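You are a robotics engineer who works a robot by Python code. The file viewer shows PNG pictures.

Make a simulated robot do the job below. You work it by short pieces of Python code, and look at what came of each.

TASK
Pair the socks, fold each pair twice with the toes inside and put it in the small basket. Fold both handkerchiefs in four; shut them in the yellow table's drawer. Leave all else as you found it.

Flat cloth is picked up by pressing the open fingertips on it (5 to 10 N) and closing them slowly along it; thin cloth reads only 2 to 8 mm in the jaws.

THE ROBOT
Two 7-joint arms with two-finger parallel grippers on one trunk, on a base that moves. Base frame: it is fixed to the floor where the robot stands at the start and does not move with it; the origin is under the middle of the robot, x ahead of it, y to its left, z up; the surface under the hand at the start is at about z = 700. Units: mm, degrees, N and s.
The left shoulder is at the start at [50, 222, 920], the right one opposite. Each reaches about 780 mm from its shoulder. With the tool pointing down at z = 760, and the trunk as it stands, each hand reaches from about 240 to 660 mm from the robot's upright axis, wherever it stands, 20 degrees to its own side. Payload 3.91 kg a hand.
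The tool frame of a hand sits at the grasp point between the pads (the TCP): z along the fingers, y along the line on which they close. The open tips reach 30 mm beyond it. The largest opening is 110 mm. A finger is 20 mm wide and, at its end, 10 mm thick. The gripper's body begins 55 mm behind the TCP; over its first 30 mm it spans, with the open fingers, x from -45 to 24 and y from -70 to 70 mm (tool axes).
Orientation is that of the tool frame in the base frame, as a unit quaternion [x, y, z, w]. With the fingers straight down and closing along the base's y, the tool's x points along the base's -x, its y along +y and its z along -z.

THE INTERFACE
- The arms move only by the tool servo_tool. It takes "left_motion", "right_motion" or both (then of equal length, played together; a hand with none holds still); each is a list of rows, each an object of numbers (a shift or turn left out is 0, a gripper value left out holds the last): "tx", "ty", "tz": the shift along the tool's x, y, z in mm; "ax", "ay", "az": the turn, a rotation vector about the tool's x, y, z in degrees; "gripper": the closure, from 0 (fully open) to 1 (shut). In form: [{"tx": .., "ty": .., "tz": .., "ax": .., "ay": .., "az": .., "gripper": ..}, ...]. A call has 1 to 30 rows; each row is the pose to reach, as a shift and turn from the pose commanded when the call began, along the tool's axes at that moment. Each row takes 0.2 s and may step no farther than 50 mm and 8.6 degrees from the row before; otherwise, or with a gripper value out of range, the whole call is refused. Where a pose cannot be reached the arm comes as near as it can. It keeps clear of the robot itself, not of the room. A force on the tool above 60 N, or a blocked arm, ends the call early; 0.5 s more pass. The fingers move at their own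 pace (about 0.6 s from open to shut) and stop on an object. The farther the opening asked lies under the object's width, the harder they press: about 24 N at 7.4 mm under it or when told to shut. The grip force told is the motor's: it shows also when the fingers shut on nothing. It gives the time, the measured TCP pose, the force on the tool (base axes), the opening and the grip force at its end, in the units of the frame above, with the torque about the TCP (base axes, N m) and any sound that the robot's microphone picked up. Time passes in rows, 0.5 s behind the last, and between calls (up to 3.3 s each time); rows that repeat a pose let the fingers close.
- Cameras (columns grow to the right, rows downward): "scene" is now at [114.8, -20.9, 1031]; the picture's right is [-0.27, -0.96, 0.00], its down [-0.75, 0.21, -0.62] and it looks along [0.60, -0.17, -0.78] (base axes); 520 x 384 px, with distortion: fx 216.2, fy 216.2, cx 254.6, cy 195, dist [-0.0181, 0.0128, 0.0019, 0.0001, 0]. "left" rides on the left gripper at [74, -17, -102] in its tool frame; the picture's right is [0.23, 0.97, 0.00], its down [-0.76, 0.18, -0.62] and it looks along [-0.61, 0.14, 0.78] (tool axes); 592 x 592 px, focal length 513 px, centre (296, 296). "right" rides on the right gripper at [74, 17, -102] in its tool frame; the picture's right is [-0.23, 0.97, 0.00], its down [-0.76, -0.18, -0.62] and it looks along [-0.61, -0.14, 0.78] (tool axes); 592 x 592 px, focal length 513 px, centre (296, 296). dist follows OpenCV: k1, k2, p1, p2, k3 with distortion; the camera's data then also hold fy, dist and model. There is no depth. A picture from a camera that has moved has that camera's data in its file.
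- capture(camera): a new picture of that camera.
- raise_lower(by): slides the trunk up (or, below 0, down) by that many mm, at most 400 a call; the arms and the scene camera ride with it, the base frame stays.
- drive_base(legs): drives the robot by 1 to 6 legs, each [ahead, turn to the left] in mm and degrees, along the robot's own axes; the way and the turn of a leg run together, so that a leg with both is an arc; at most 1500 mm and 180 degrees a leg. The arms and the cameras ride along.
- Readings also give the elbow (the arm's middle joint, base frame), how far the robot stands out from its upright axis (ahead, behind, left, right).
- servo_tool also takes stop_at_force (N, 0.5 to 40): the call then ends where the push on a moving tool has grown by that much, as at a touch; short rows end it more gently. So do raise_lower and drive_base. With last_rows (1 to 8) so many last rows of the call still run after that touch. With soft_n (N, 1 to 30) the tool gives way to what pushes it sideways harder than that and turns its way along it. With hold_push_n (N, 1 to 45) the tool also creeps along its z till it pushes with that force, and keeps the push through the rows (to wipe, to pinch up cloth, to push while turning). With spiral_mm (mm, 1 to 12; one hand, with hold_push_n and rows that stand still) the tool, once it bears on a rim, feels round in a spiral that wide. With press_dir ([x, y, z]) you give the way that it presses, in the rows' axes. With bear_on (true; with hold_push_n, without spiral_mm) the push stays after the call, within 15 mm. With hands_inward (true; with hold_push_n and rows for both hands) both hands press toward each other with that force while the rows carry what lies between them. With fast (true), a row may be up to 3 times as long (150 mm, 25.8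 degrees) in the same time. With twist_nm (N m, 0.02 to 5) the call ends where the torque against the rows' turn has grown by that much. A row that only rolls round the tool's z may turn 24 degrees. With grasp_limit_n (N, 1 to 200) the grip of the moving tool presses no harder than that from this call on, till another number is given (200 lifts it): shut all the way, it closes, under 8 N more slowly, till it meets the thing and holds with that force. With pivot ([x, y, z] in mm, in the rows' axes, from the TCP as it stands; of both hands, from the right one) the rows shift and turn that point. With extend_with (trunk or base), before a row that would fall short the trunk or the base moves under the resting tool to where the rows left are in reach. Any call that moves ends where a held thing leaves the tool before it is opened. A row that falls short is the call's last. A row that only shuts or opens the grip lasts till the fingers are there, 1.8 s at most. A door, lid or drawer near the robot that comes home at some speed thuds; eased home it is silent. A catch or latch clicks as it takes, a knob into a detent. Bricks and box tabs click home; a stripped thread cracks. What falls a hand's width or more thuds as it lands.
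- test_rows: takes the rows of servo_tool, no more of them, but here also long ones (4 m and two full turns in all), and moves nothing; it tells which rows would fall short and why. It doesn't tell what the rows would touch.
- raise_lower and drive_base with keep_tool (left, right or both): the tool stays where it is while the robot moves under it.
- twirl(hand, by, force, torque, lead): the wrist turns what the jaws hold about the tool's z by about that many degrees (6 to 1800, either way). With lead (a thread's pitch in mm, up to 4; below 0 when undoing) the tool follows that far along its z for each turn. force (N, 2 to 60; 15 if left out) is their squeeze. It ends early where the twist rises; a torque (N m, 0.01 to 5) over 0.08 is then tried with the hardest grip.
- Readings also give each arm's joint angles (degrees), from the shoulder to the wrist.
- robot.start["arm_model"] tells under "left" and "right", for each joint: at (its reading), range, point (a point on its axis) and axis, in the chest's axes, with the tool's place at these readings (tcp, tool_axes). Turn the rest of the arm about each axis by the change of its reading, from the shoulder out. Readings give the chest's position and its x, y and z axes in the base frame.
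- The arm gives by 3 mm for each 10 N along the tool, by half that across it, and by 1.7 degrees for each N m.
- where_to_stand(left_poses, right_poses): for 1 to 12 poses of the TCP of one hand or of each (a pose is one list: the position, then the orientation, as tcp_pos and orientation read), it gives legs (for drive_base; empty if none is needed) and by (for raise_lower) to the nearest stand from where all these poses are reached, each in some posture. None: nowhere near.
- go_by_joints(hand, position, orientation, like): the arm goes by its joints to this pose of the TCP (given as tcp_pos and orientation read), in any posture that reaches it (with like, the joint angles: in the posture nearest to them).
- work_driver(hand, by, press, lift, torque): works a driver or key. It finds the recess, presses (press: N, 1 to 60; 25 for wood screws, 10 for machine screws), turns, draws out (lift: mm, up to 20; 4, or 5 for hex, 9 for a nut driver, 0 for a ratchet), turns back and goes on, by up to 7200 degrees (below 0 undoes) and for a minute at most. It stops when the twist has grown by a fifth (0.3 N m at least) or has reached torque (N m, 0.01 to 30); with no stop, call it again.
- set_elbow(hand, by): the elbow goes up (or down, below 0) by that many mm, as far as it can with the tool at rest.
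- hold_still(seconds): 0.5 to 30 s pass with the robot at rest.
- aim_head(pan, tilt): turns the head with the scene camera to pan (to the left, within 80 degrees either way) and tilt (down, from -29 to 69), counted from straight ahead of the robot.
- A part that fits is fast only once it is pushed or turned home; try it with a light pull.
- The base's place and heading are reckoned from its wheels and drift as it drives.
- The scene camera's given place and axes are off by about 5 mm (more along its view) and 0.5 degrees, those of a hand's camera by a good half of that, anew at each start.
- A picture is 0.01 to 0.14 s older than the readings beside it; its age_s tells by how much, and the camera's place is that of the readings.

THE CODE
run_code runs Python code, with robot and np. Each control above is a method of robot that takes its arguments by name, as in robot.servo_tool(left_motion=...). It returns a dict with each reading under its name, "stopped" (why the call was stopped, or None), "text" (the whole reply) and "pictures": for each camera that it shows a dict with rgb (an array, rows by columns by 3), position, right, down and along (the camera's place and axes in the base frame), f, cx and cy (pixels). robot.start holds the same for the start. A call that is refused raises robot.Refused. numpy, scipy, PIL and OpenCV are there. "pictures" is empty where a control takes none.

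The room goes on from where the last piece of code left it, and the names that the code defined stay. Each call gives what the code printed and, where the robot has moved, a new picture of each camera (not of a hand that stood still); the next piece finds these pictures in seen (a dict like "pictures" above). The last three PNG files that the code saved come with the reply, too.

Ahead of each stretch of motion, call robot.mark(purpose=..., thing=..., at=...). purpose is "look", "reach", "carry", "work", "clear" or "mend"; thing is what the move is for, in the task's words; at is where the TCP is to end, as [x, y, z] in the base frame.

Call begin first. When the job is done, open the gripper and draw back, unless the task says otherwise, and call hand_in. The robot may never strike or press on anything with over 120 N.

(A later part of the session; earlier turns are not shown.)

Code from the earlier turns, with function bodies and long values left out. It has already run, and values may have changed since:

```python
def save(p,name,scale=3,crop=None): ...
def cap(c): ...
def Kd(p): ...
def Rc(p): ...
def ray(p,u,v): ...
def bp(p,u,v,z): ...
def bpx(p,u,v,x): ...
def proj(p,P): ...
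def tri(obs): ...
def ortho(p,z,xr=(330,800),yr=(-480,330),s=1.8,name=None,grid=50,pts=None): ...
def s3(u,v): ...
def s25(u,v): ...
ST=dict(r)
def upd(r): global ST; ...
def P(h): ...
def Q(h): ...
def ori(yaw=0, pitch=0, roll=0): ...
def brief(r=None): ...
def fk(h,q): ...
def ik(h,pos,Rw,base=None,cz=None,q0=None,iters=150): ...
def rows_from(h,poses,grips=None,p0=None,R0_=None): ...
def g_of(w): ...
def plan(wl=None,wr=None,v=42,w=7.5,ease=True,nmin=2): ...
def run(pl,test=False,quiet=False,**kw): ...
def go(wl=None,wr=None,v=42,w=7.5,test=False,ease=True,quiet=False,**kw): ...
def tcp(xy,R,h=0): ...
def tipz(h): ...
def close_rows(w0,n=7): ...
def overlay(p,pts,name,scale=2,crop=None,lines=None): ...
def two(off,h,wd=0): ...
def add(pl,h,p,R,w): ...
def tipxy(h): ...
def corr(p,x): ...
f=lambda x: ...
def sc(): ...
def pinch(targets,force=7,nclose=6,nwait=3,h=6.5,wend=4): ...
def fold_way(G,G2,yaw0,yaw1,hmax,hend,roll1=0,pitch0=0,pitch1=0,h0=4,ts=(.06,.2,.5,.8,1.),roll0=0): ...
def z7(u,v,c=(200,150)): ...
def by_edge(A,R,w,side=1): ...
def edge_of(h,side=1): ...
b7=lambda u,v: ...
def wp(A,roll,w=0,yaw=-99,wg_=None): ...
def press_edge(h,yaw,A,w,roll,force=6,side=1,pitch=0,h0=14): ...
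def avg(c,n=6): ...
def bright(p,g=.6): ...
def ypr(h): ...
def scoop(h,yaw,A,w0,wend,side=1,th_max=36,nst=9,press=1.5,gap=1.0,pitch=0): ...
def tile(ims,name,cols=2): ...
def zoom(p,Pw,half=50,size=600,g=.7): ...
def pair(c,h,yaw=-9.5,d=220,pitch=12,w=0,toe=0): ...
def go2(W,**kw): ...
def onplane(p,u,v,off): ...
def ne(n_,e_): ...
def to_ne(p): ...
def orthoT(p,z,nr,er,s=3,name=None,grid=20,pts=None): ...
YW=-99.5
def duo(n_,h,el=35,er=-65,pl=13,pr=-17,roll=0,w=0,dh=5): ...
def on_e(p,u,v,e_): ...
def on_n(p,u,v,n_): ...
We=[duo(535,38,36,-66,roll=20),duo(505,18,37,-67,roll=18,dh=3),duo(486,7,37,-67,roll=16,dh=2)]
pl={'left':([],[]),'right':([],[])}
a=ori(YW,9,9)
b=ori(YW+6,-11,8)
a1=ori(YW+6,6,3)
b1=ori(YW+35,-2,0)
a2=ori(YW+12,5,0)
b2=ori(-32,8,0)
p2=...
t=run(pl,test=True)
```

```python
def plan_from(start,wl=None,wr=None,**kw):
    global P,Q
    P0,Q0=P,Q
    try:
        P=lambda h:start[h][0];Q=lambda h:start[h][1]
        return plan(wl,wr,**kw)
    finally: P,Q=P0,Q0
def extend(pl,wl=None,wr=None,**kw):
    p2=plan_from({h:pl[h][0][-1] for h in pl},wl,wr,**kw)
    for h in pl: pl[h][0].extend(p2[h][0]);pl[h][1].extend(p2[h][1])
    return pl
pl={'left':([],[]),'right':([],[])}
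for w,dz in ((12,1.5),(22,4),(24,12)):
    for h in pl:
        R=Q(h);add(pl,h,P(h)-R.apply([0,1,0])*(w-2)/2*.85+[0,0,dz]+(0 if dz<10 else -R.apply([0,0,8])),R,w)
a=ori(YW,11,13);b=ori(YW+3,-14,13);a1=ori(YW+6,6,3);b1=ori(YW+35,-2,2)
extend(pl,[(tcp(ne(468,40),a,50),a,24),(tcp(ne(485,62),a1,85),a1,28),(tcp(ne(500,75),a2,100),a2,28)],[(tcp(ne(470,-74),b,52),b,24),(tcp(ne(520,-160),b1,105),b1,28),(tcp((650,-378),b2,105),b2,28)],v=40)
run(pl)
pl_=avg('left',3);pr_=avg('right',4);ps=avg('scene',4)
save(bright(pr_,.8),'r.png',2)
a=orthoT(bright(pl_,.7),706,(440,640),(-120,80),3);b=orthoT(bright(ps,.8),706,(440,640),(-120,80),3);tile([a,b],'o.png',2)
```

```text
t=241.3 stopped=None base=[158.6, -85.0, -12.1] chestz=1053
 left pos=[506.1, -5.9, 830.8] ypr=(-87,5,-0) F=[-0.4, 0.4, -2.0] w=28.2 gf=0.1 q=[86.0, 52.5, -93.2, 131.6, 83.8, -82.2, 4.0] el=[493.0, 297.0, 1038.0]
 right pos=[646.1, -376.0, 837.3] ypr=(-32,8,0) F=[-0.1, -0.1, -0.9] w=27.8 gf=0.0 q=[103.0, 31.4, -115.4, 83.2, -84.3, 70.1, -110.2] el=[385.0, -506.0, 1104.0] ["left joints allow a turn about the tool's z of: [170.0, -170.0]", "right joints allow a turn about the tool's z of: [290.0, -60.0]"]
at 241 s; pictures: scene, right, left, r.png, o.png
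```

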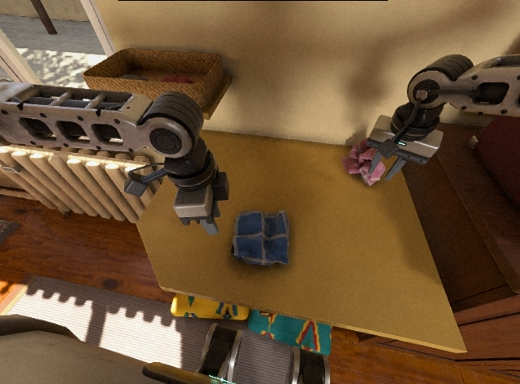

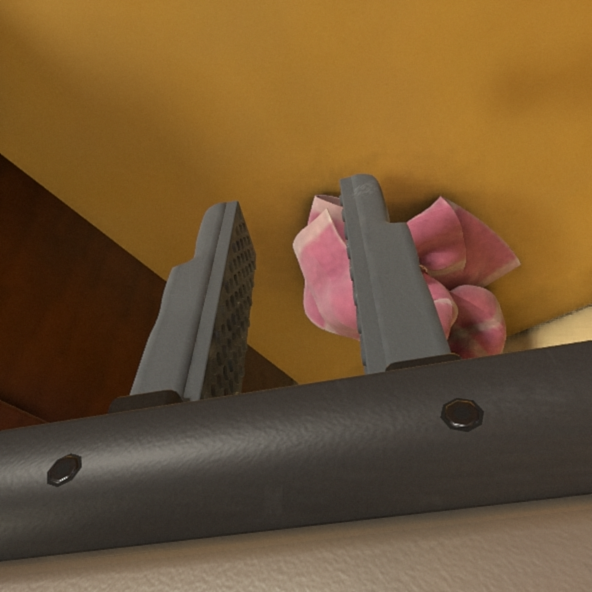

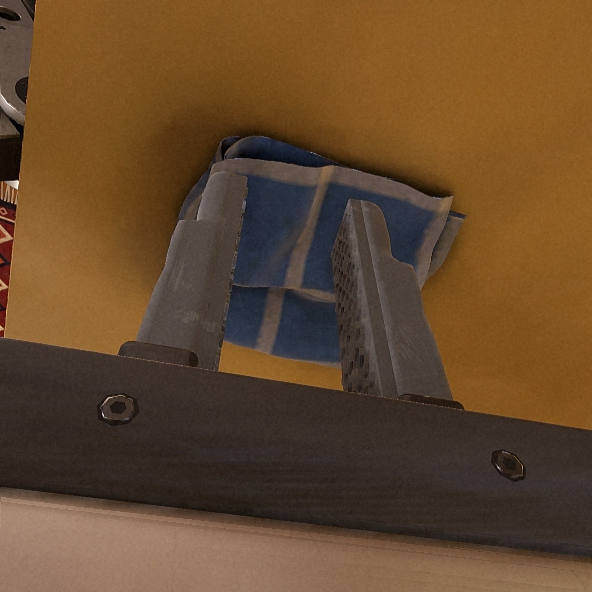

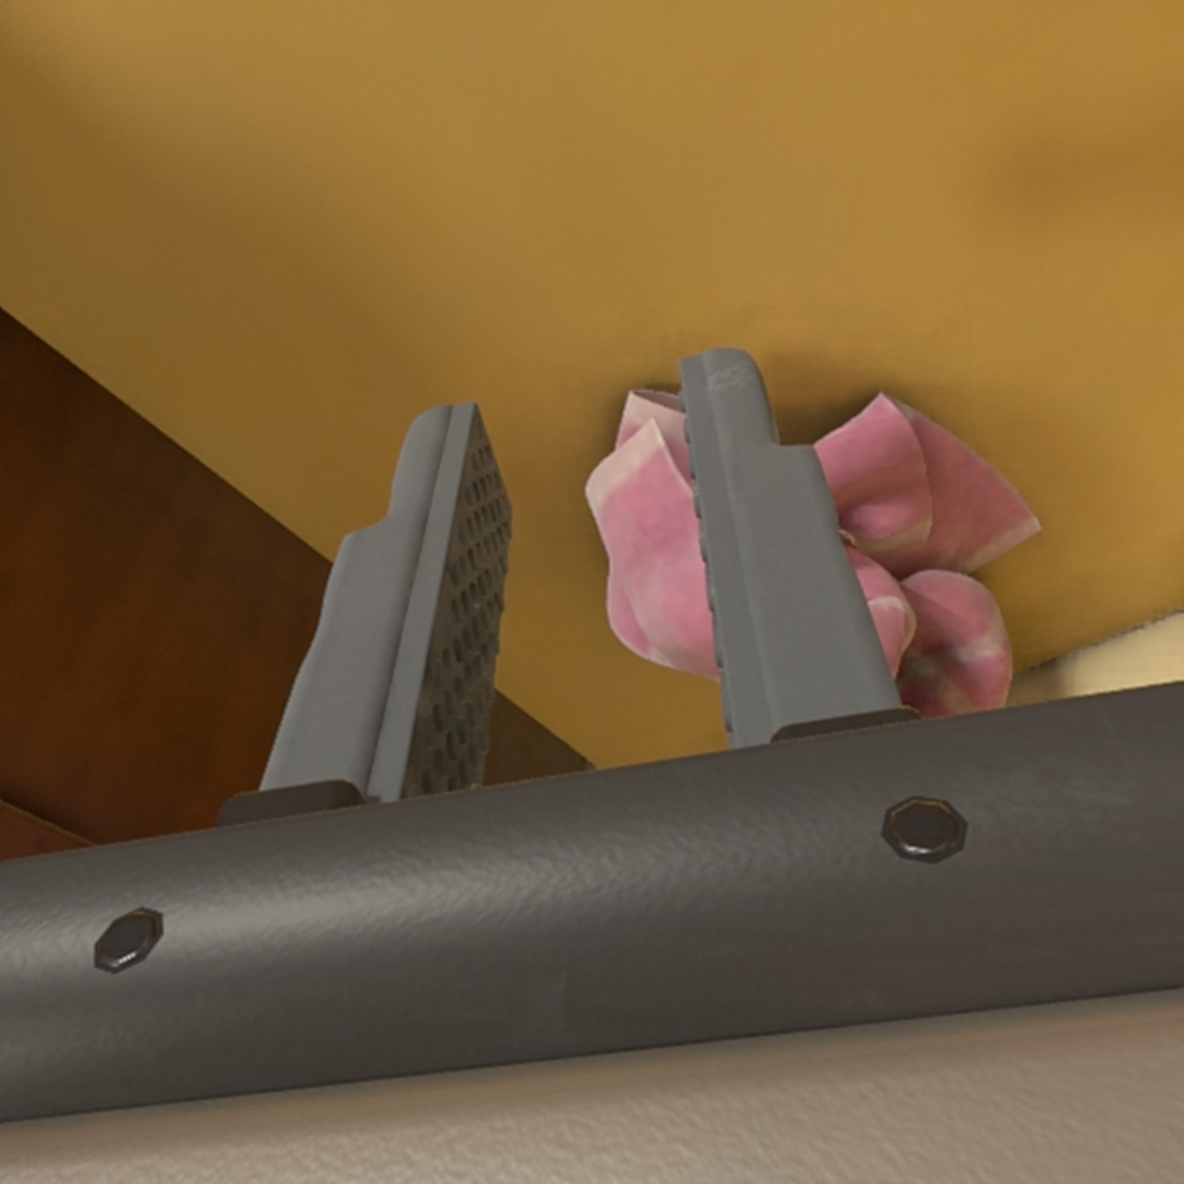

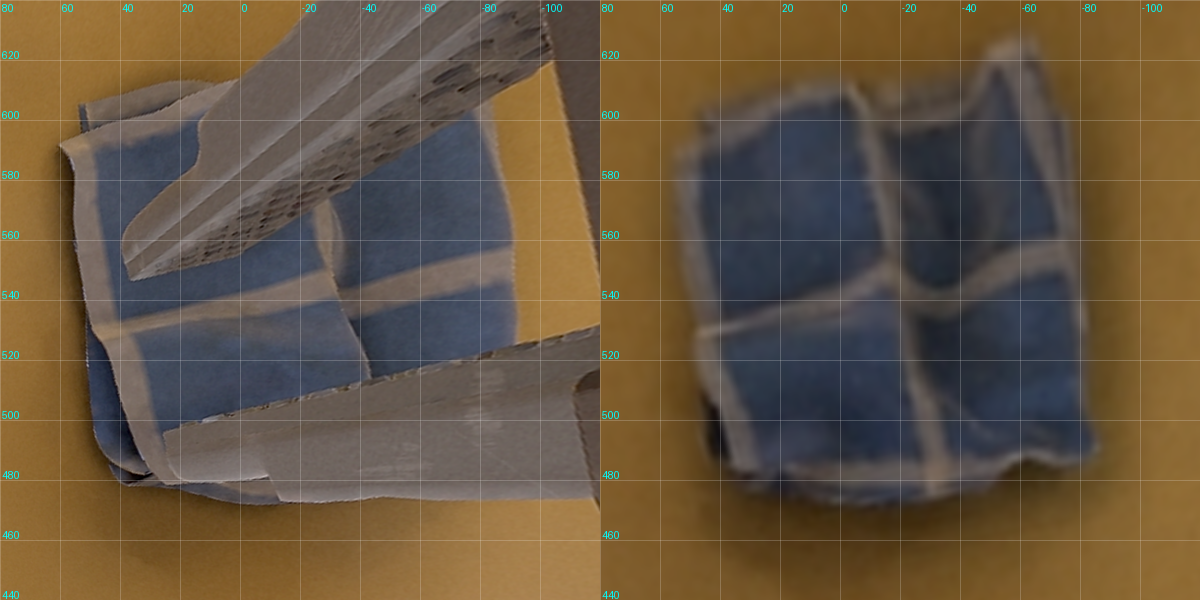

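```python
pr1=avg('right',8);ps1=avg('scene',10);pl1=avg('left',3)
save(bright(pr1,.8),'r.png',4,(270,160,540,380));save(bright(ps1,.8),'s.png',12,(330,125,410,205))
print(np.round(pr1['position']),np.round(ps1['position']))
print({k:v for k,v in ST.items() if 'stand' in k or 'out' in k})
```

```text
[ 582. -316.  929.] [ 279.  -96. 1161.]
{'stands out': [580.0, 290.0, 510.0, 440.0], "left joints allow a turn about the tool's z of": [170.0, -170.0], "right joints allow a turn about the tool's z of": [290.0, -60.0], 'right hand out of reach, approached as far as the arm can': 'row 2 (row 2: joint 2 at its end (1 is at the shoulder); short by 4.0 mm and 0.0 degrees)'}
at 241 s; pictures: r.png, s.png
```

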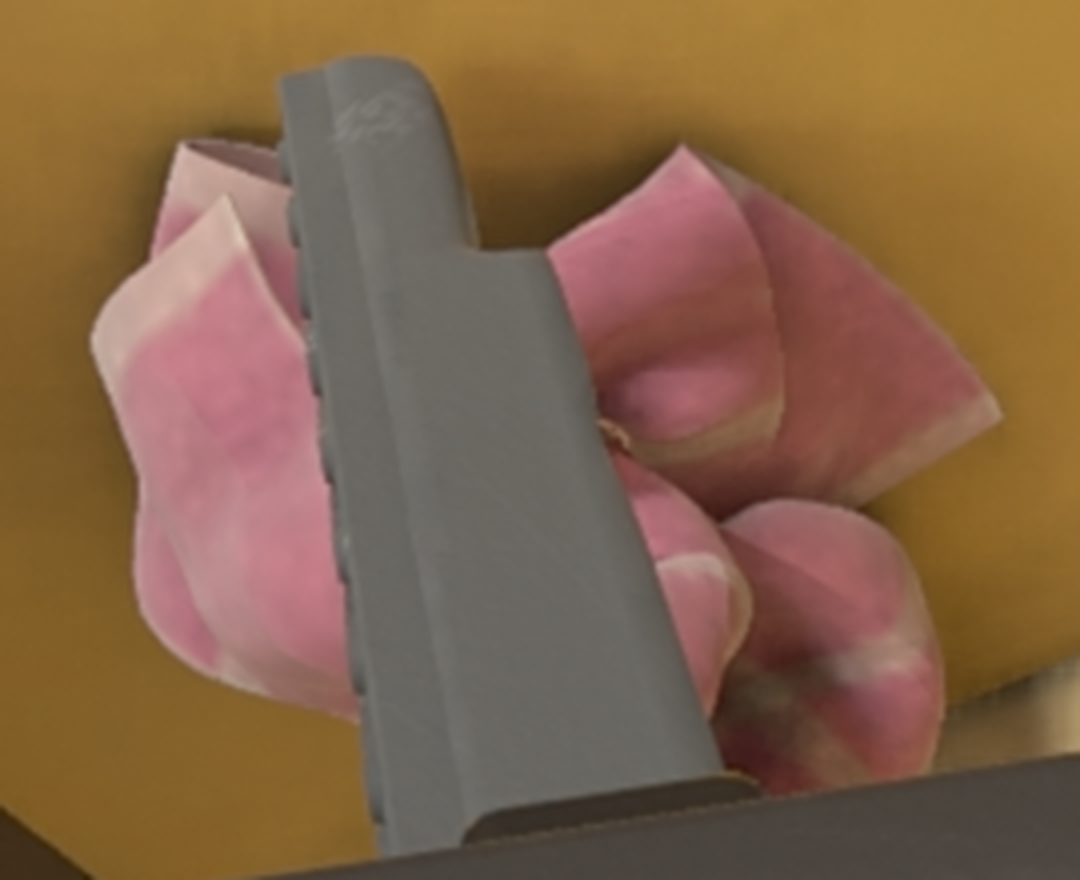

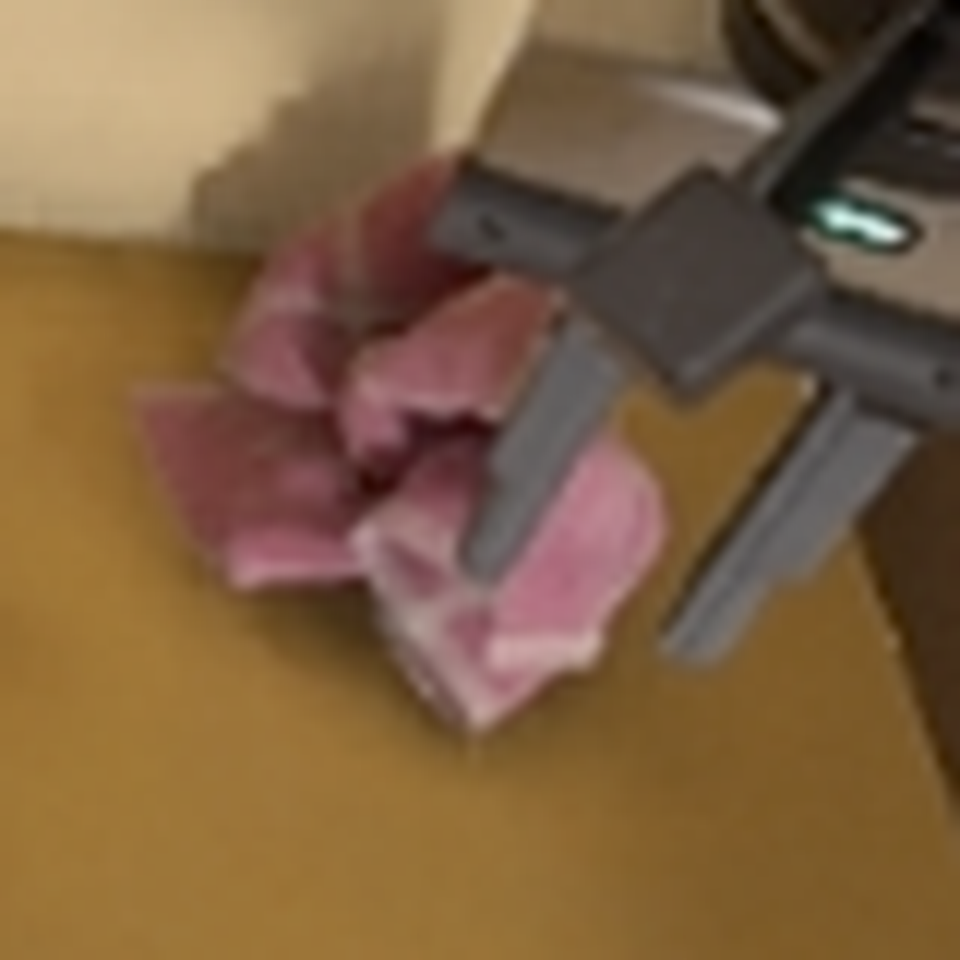

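```python
def T2(a,b):
    X,res=tri([(pr1,a[0]/4+270-.5,a[1]/4+160-.5),(ps1,b[0]/12+330-.5,b[1]/12+125-.5)]);return X.round(0),to_ne(X[:2]).round(0),res
print('A',T2((226,195),(490,662)))
print('A2',T2((92,340),(598,655)))
print('C',T2((184,143),(478,730)))
print('D',T2((683,146),(235,587)))
print('B',T2((1002,415),(130,385)))
for z in (702,712,725): print(z,bp(pr1,520,263.3,z).round(0),bp(ps1,340.3,156.6,z).round(0),bp(pr1,315.5,195.3,z).round(0),bp(ps1,369.3,185.3,z).round(0))
```

```text
A (array([ 700., -404.,  734.]), array([ 757., -283.]), [array([ 0.3, -0.1]), array([0.1, 0. ])])
A2 (array([ 706., -432.,  731.]), array([ 767., -310.]), [array([ 0.5, -0.2]), array([0.1, 0. ])])
C (array([ 709., -417.,  702.]), array([ 768., -295.]), [array([-0.2,  0. ]), array([-0., -0.])])
D (array([ 760., -372.,  699.]), array([ 810., -241.]), [array([-1.4, -0.5]), array([-0.1, -0.2])])
B (array([ 845., -367.,  693.]), array([ 894., -222.]), [array([-1.1, -1.2]), array([-0. , -0.3])])
702 [ 837. -365.  702.] [ 833. -361.  702.] [ 709. -417.  702.] [ 709. -417.  702.]
712 [ 826. -363.  712.] [ 821. -355.  712.] [ 703. -413.  712.] [ 699. -410.  712.]
725 [ 811. -360.  725.] [ 806. -348.  725.] [ 696. -407.  725.] [ 687. -401.  725.]
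at 241 s; pictures: none, as the robot has not moved
```

```python
RA=ori(-34,26,0);zA=RA.apply([0,0,1])
tipA=np.array([710,-411,724.])
pre=tipA-zA*32-zA*30
robot.mark(purpose='reach',thing='pink handkerchief, corner',at=[float(a) for a in tipA-zA*30])
t=go(None,[(pre,RA,50)],test=True)
if 'every row' in t['text']:
    go(None,[(pre,RA,50)],v=26)
    pr2=avg('right',6);overlay(bright(pr2,.8),[(700,-404,734),(706,-432,731),(709,-417,702),(760,-372,701)],'r.png',2)
```

```text
4 rows: every row is in reach
t=242.7 stopped=None base=[158.6, -85.0, -12.1] chestz=1053
 left pos=[506.1, -6.0, 831.0] ypr=(-87,5,-0) F=[-0.3, 0.3, -2.0] w=28.2 gf=0.1 q=[86.0, 52.5, -93.2, 131.6, 83.8, -82.2, 4.0] el=[493.0, 297.0, 1038.0]
 right pos=[687.4, -396.2, 779.6] ypr=(-34,26,0) F=[-2.4, 1.9, -0.2] w=49.8 gf=0.1 q=[98.7, 26.7, -124.2, 81.4, -105.9, 56.3, -93.6] el=[402.0, -488.0, 1083.0] ["right joints allow a turn about the tool's z of: [280.0, -80.0]"]
at 243 s; pictures: scene, right, r.png
```

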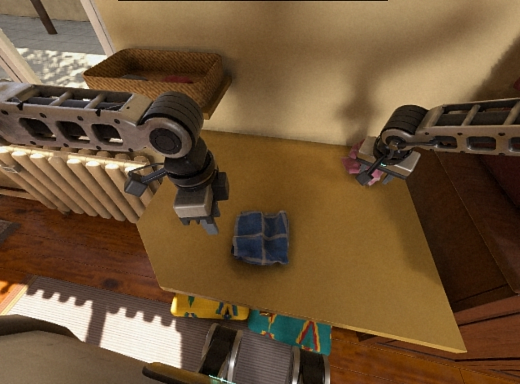

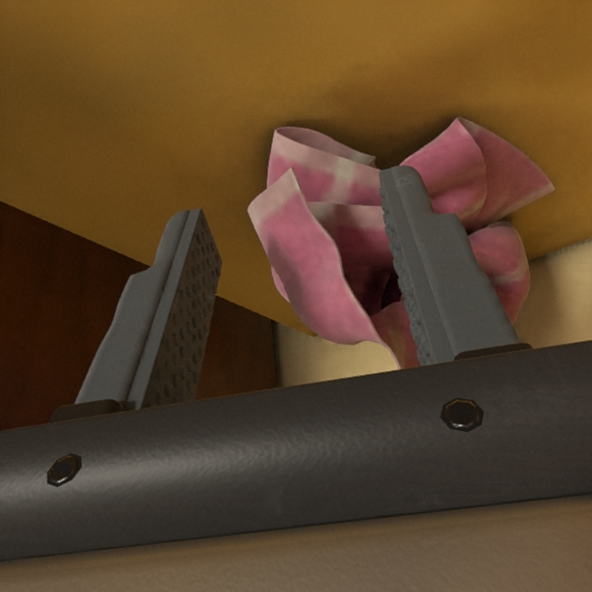

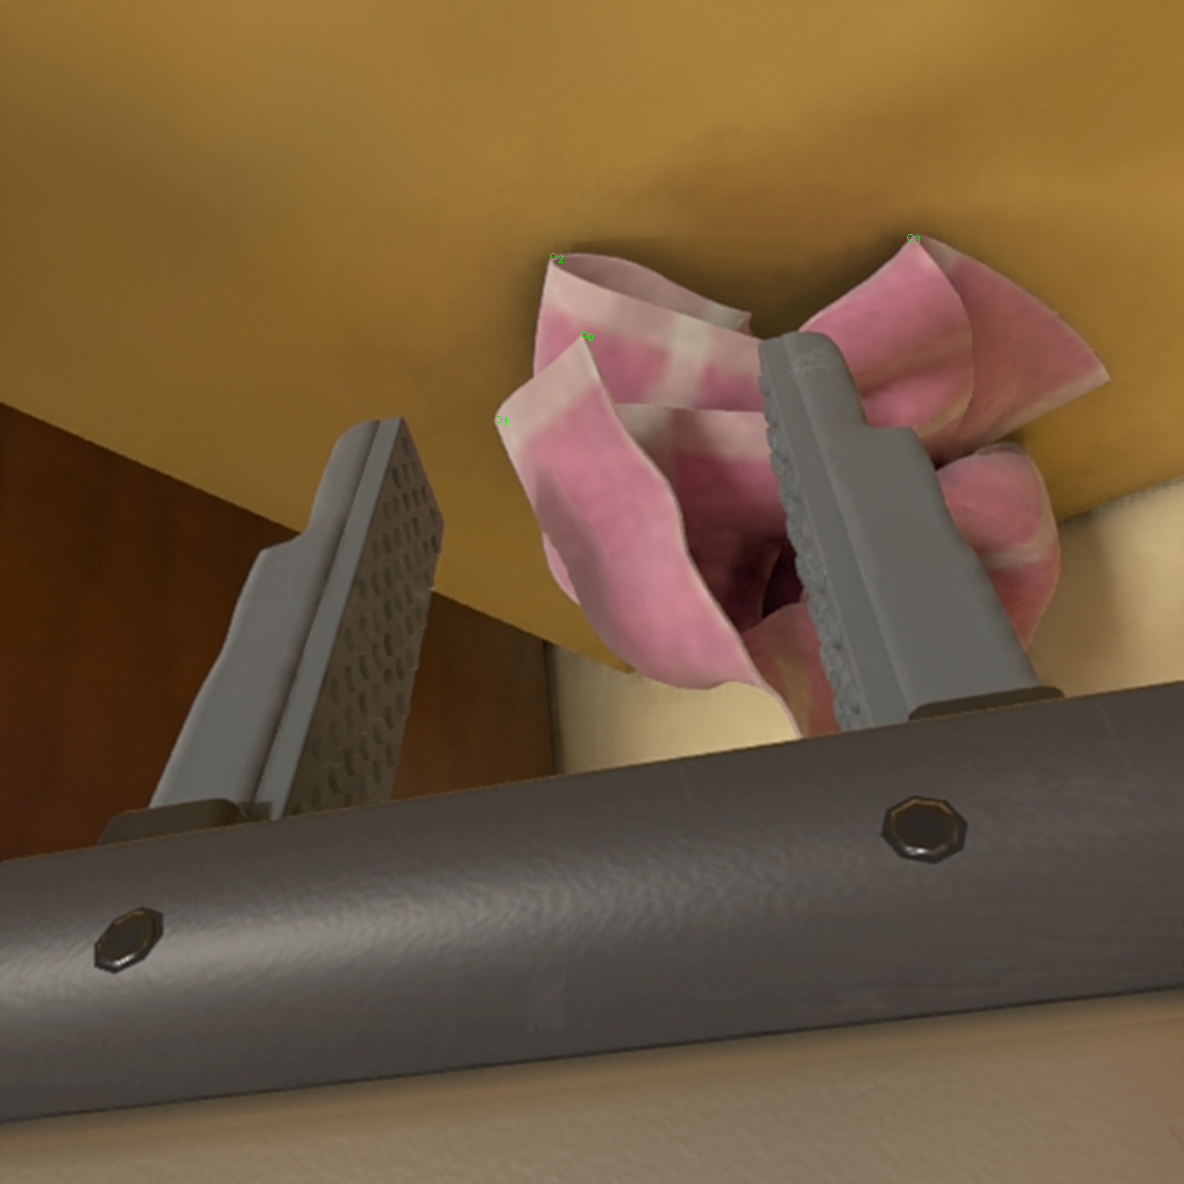

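```python
def curve_match(pa,uva,pb,poly):
    poly=np.array(poly,float);S=np.concatenate([np.linspace(poly[i],poly[i+1],40) for i in range(len(poly)-1)])
    best=min((np.abs(np.array(tri([(pa,*uva),(pb,*s)])[1])).sum(),i) for i,s in enumerate(S))
    X,res=tri([(pa,*uva),(pb,*S[best[1]])]);return X.round(1),round(best[0],1)
edge2=np.array([(584,337),(600,378),(618,412),(665,478),(683,520),(690,560),(740,635)])/2-.5
for a in ((226,195),(250,255),(275,300),(300,335)):
    print(curve_match(pr1,(a[0]/4+269.5,a[1]/4+159.5),pr2,edge2))
print(tri([(pr1,92/4+269.5,340/4+159.5),(pr2,495/2-.5,420/2-.5)]))
# upper layer of the lower fold
print(curve_match(pr1,(283/4+269.5,182/4+159.5),pr2,np.array([(552,262),(620,295),(680,315),(758,338)])/2-.5))
print('tips',(P('right')+30*zA).round(1),edge_of('right',1).round(1),edge_of('right',-1).round(1))
```

```text
(array([ 699.5, -403.9,  734.7]), np.float64(1.1))
(array([ 704.4, -405.3,  740.3]), np.float64(0.0))
(array([ 707.7, -405. ,  746.1]), np.float64(0.2))
(array([ 710.8, -404.4,  750.3]), np.float64(0.2))
(array([ 706.53250976, -433.40848476,  729.99464765]), [array([-0.1, -0. ]), array([0.2, 0. ])])
(array([ 713.7, -405.4,  717.5]), np.float64(0.2))
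tips [ 698.3 -403.6  752.6] [ 712.2 -382.9  752.6] [ 684.3 -424.1  752.6]
at 243 s; pictures: none, as the robot has not moved
```

```python
A=np.array([699.5,-404,734.7]);xA=RA.apply([1,0,0]);yA=RA.apply([0,1,0])
T=A-13*xA+6*zA-7*yA
pl={'right':([],[])}
add(pl,'right',(P('right')+T-30*zA)/2,RA,42);add(pl,'right',T-31*zA,RA,38);add(pl,'right',T-30*zA,RA,38)
for i,w in enumerate((28,18,8,0,0)): add(pl,'right',T-30*zA+yA*min(3,i+1)*1.2+zA*.1*i,RA,w)
run(pl)
save(bright(avg('right',3),.8),'r.png',2)
```

```text
t=244.3 stopped=None base=[158.6, -85.0, -12.1] chestz=1053
 left pos=[506.2, -6.0, 831.0] ypr=(-87,5,-0) F=[-0.4, 0.4, -2.0] w=28.2 gf=0.1 q=[86.0, 52.5, -93.2, 131.6, 83.8, -82.2, 4.0] el=[493.0, 297.0, 1038.0]
 right pos=[698.4, -407.5, 761.8] ypr=(-34,26,-0) F=[-3.0, 0.2, -1.2] w=1.8 gf=15.7 q=[95.7, 25.4, -124.4, 76.1, -105.9, 54.3, -96.3] el=[407.0, -483.0, 1069.0] ["right joints allow a turn about the tool's z of: [280.0, -70.0]"]
at 244 s; pictures: scene, right, r.png
```

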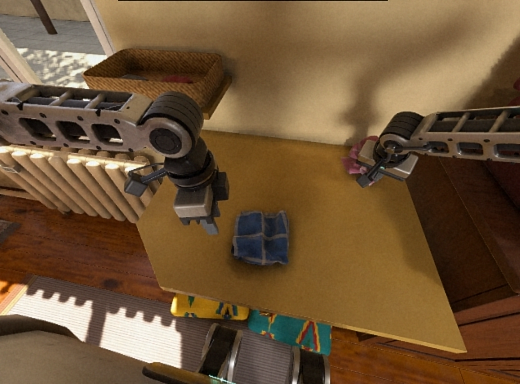

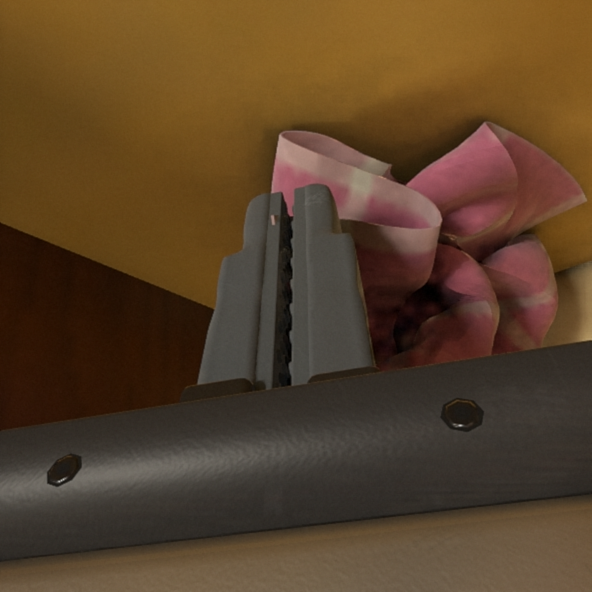

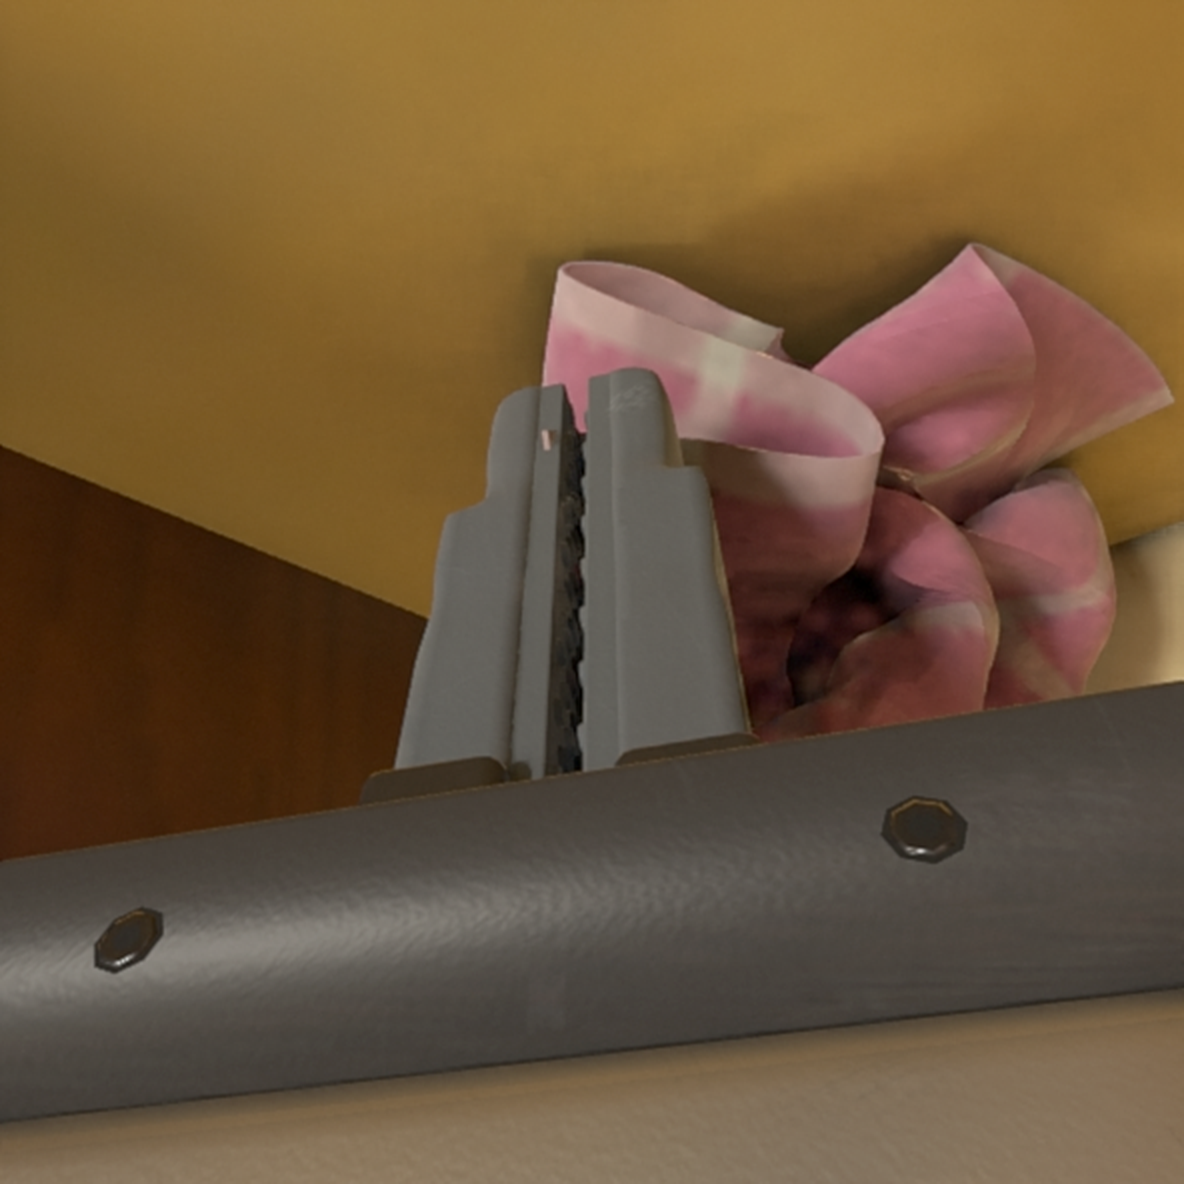

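```python
R1=ori(-38,22,0);R2=ori(-60,12,0);R3=ori(-80,5,0)
W=[(tcp((698,-405),R1,90),R1,0),(tcp(ne(690,-255),R2,250),R2,0),(tcp(ne(625,-215),R3,395),R3,0)]
t=go(None,W,test=True)
for p_,R,_ in W: print(ik('right',p_,R))
if 'every row' in t['text']:
    robot.mark(purpose='work',thing='pink handkerchief, lift by a corner to open it',at=[float(a) for a in W[-1][0]])
    go(None,W,v=34)
    save(bright(avg('scene',4),.8),'s.png',2);save(bright(avg('left',3),.8),'l.png',1.6)
```

```text
11 rows: every row is in reach
(array([ 102.,   27., -121.,   79.,  -97.,   63.,  -98.]), 0.0, 0.0, array([ 398., -487., 1101.]))
(array([ 119.,   28., -112.,   82.,  -76.,   88.,  -83.]), 0.0, 0.0, array([ 373., -482., 1176.]))
(array([ 132.,   23., -105.,   74.,  -59.,  106.,  -63.]), 0.0, 0.0, array([ 349., -454., 1237.]))
t=247.3 stopped=None base=[158.6, -85.0, -12.1] chestz=1053
 left pos=[506.1, -5.9, 830.9] ypr=(-87,5,-0) F=[-1.5, 0.4, 0.0] w=28.2 gf=0.1 q=[86.0, 52.5, -93.3, 131.6, 83.7, -82.1, 4.0] el=[493.0, 297.0, 1038.0]
 right pos=[580.6, -312.6, 1125.8] ypr=(-80,5,-0) F=[-1.2, -1.3, -2.1] w=1.8 gf=15.8 q=[131.5, 23.0, -104.2, 73.8, -58.7, 105.7, -62.9] el=[350.0, -456.0, 1236.0] ["right joints allow a turn about the tool's z of: [250.0, -110.0]"]
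at 249 s; pictures: scene, right, s.png, l.png
```

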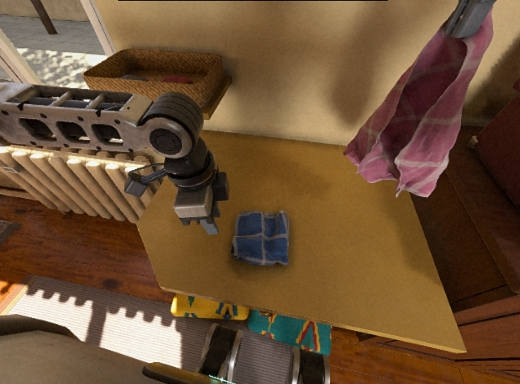

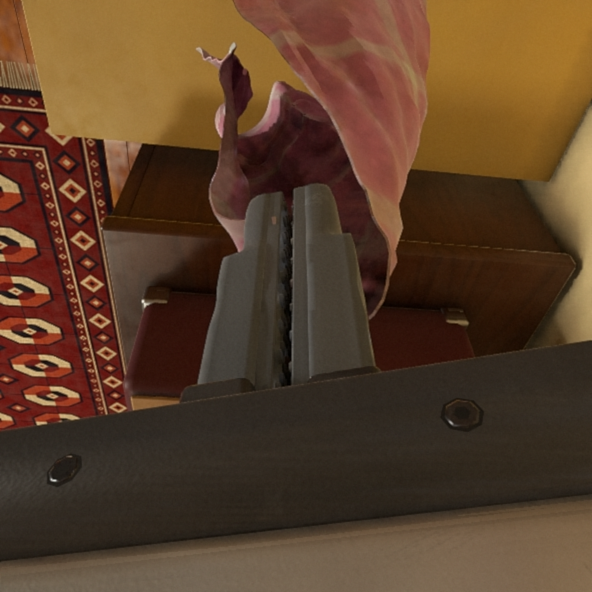

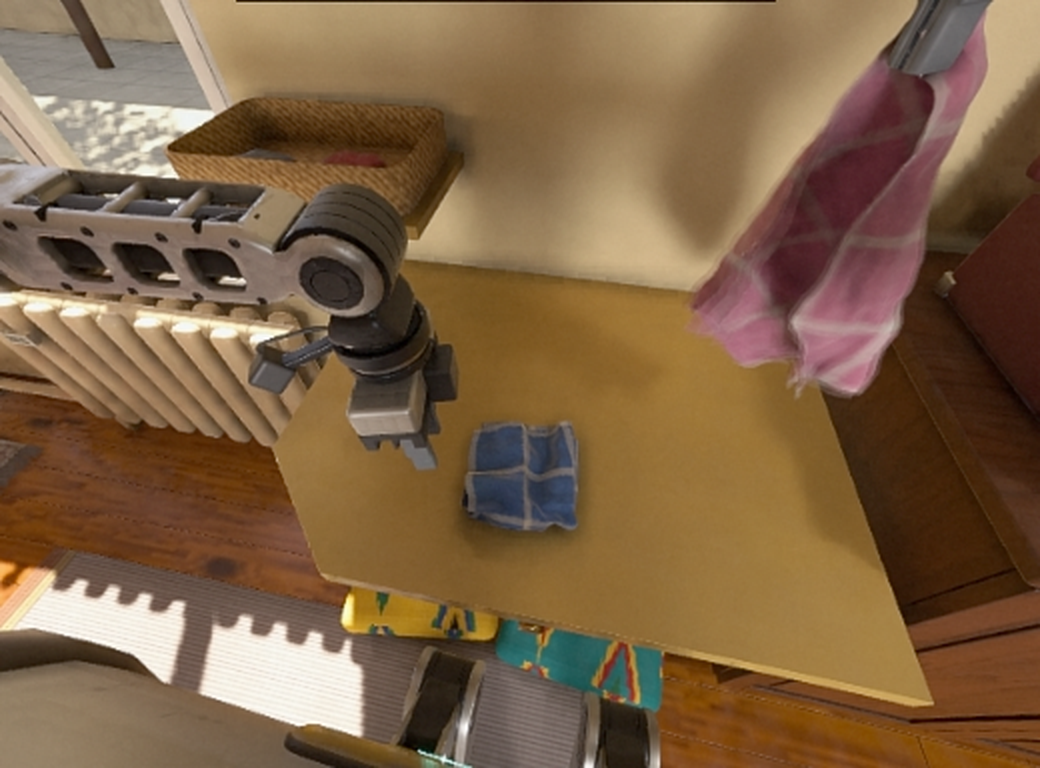

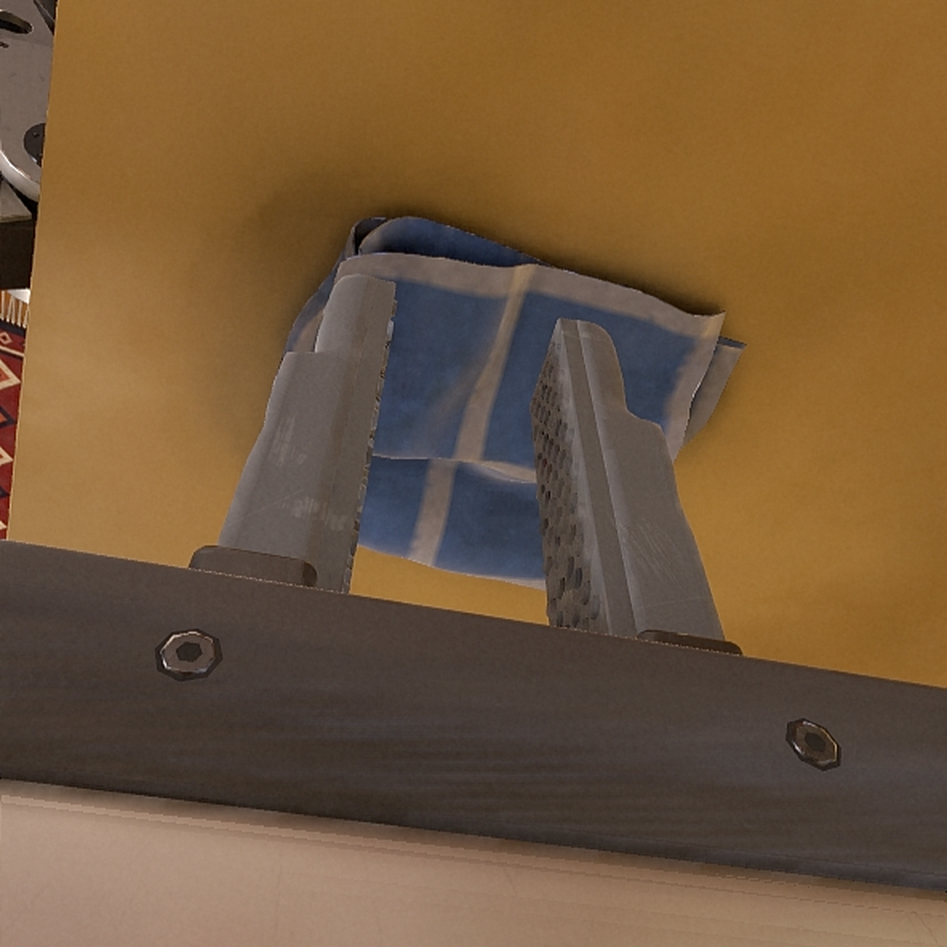

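```python
ps1=avg('scene',1);pr1=avg('right',1);ps2=avg('scene',4)
save(bright(ps2,.8),'s.png',5,(320,0,520,215));save(bright(pr1,.8),'r.png',2)
G=P('right')+24*Q('right').apply([0,0,1])
def on_sphere(p,u,v,C,r):
    w=ray(p,u,v);w=w/np.linalg.norm(w);o=np.array(p['position'],float);b=w@(C-o);d=b*b-((C-o)@(C-o)-r*r)
    return [(o+w*(b+s*np.sqrt(max(d,0)))).round(0) for s in (-1,1)]
for r_ in (235,250,265): print(r_,on_sphere(ps2,345,153,G,r_),on_sphere(ps2,398,196,G,r_))
print(tri([(ps2,398,196),(pr1,197,48)]))
```

```text
235 [array([ 409., -161., 1058.]), array([ 635., -273.,  877.])] [array([ 385., -202., 1037.]), array([ 524., -339.,  875.])]
250 [array([ 393., -153., 1070.]), array([ 651., -281.,  864.])] [array([ 371., -187., 1054.]), array([ 538., -353.,  859.])]
265 [array([ 378., -145., 1082.]), array([ 666., -288.,  852.])] [array([ 358., -175., 1069.]), array([ 551., -365.,  844.])]
(array([ 521.8350556 , -335.3471489 ,  877.58352796]), [array([-0.8, -0.1]), array([-0.7,  1.9])])
at 251 s; pictures: s.png, r.png
```

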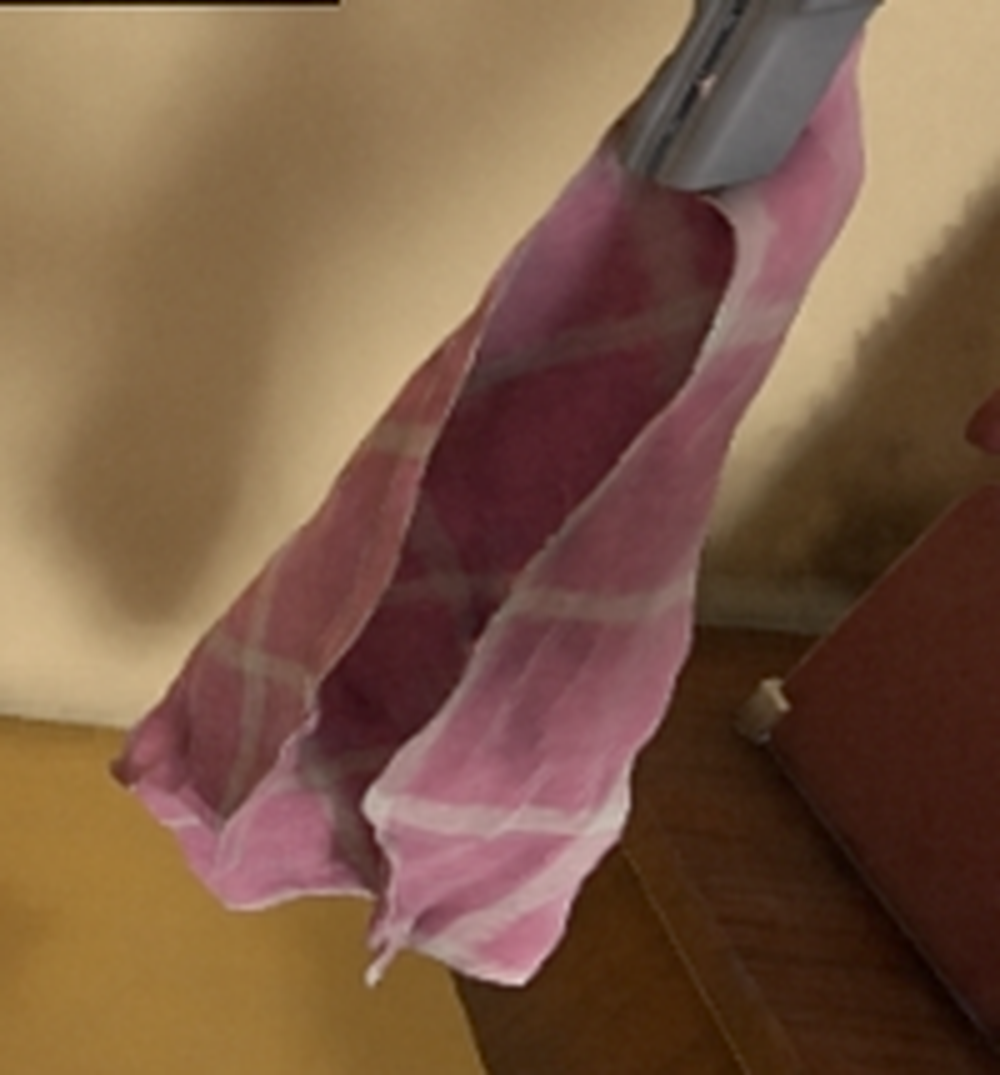

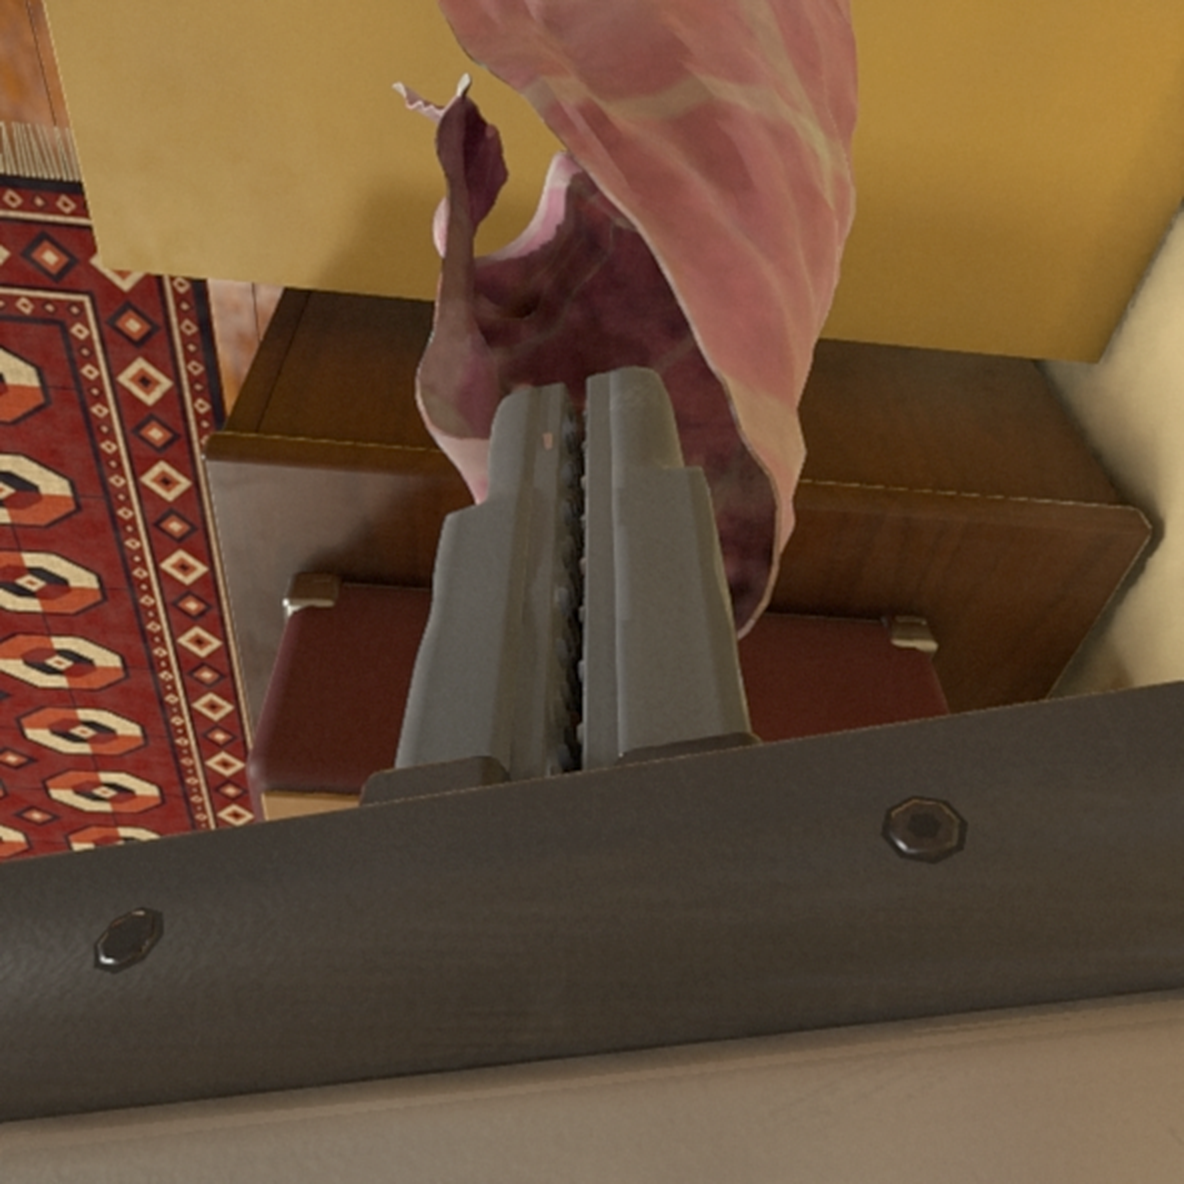

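```python
for r_ in (230,240,250): print(r_,on_sphere(ps2,364,165.5,G,r_)[1],on_sphere(ps2,342,153.5,G,r_+25)[1])
edgeR=np.array([(740,635),(775,570),(775,480),(735,410),(700,350),(655,255),(590,175),(520,90),(470,55),(440,5)])/2-.5
for a in ((470,385),(428,460),(385,590),(316,685)):
    print(curve_match(ps2,(a[0]/5+319.5,a[1]/5-.5),pr1,edgeR))
for yaw,pit in ((-30,45),(-45,45),(-60,45),(-45,35)):
    R=ori(yaw,pit,0);p_=np.array([575,-262,868.])-R.apply([0,0,30]);print(yaw,pit,ik('left',p_,R),ik('left',p_-R.apply([0,0,70]),R))
```

```text
230 [ 602. -304.  873.] [ 653. -276.  860.]
240 [ 612. -310.  864.] [ 663. -281.  852.]
250 [ 622. -317.  855.] [ 673. -286.  844.]
(array([ 580.1, -292.7, 1047.8]), np.float64(0.2))
(array([ 570. , -285.8, 1033. ]), np.float64(0.0))
(array([ 558.8, -285.8, 1002.2]), np.float64(0.0))
(array([ 554.5, -283.1,  973.6]), np.float64(17.2))
-30 45 (array([ 83.,   9., -90., 112.,  38., -88.,  85.]), 0.0, 0.0, array([ 547.,   84., 1015.])) (array([ 91.,   9., -87., 123.,  48., -96.,  93.]), 0.0, 0.0, array([ 550.,   85., 1061.]))
-45 45 (array([ 81.,  16., -88., 115.,  40., -76.,  70.]), 0.0, 0.0, array([ 549.,  124., 1008.])) (array([ 89.,  20., -85., 127.,  49., -82.,  75.]), 0.0, 0.0, array([ 552.,  144., 1049.]))
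-60 45 (array([ 79.,  22., -85., 115.,  48., -63.,  51.]), 0.0, 0.0, array([ 546.,  156., 1003.])) (array([ 86.,  30., -82., 126.,  56., -67.,  53.]), 0.0, 0.0, array([ 543.,  193., 1039.]))
-45 35 (array([ 86.,  13., -87., 108.,  56., -77.,  65.]), 0.0, 0.0, array([ 551.,  108., 1035.])) (array([ 94.,  17., -84., 117.,  65., -82.,  69.]), 0.0, 0.0, array([ 551.,  127., 1078.]))
at 251 s; pictures: none, as the robot has not moved
```

```python
RL=ori(-48,42,0);pv=np.array([535,-215,900.])-RL.apply([0,0,30])
robot.mark(purpose='reach',thing='pink handkerchief, second corner',at=[590.,-295.,890.])
W=[(pv,RL,50)]
t=go(W,None,test=True)
if 'every row' in t['text']:
    go(W,None,v=36)
    pl2=avg('left',3);save(bright(pl2,.8),'l.png',2)
```

```text
9 rows: every row is in reach
t=253.2 stopped=None base=[158.6, -85.0, -12.1] chestz=1051
 left pos=[521.1, -200.7, 923.5] ypr=(-48,42,0) F=[0.8, 1.2, -2.3] w=50.1 gf=0.1 q=[87.3, 23.4, -84.7, 128.7, 51.0, -79.8, 71.0] el=[550.0, 159.0, 1040.0]
 right pos=[580.5, -312.8, 1125.5] ypr=(-80,5,-0) F=[-0.2, 0.2, -0.9] w=1.8 gf=15.5 q=[132.3, 22.7, -105.2, 73.5, -57.9, 105.5, -63.5] el=[348.0, -455.0, 1237.0] ["left joints allow a turn about the tool's z of: [310.0, -160.0]"]
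at 253 s; pictures: scene, left, l.png
```

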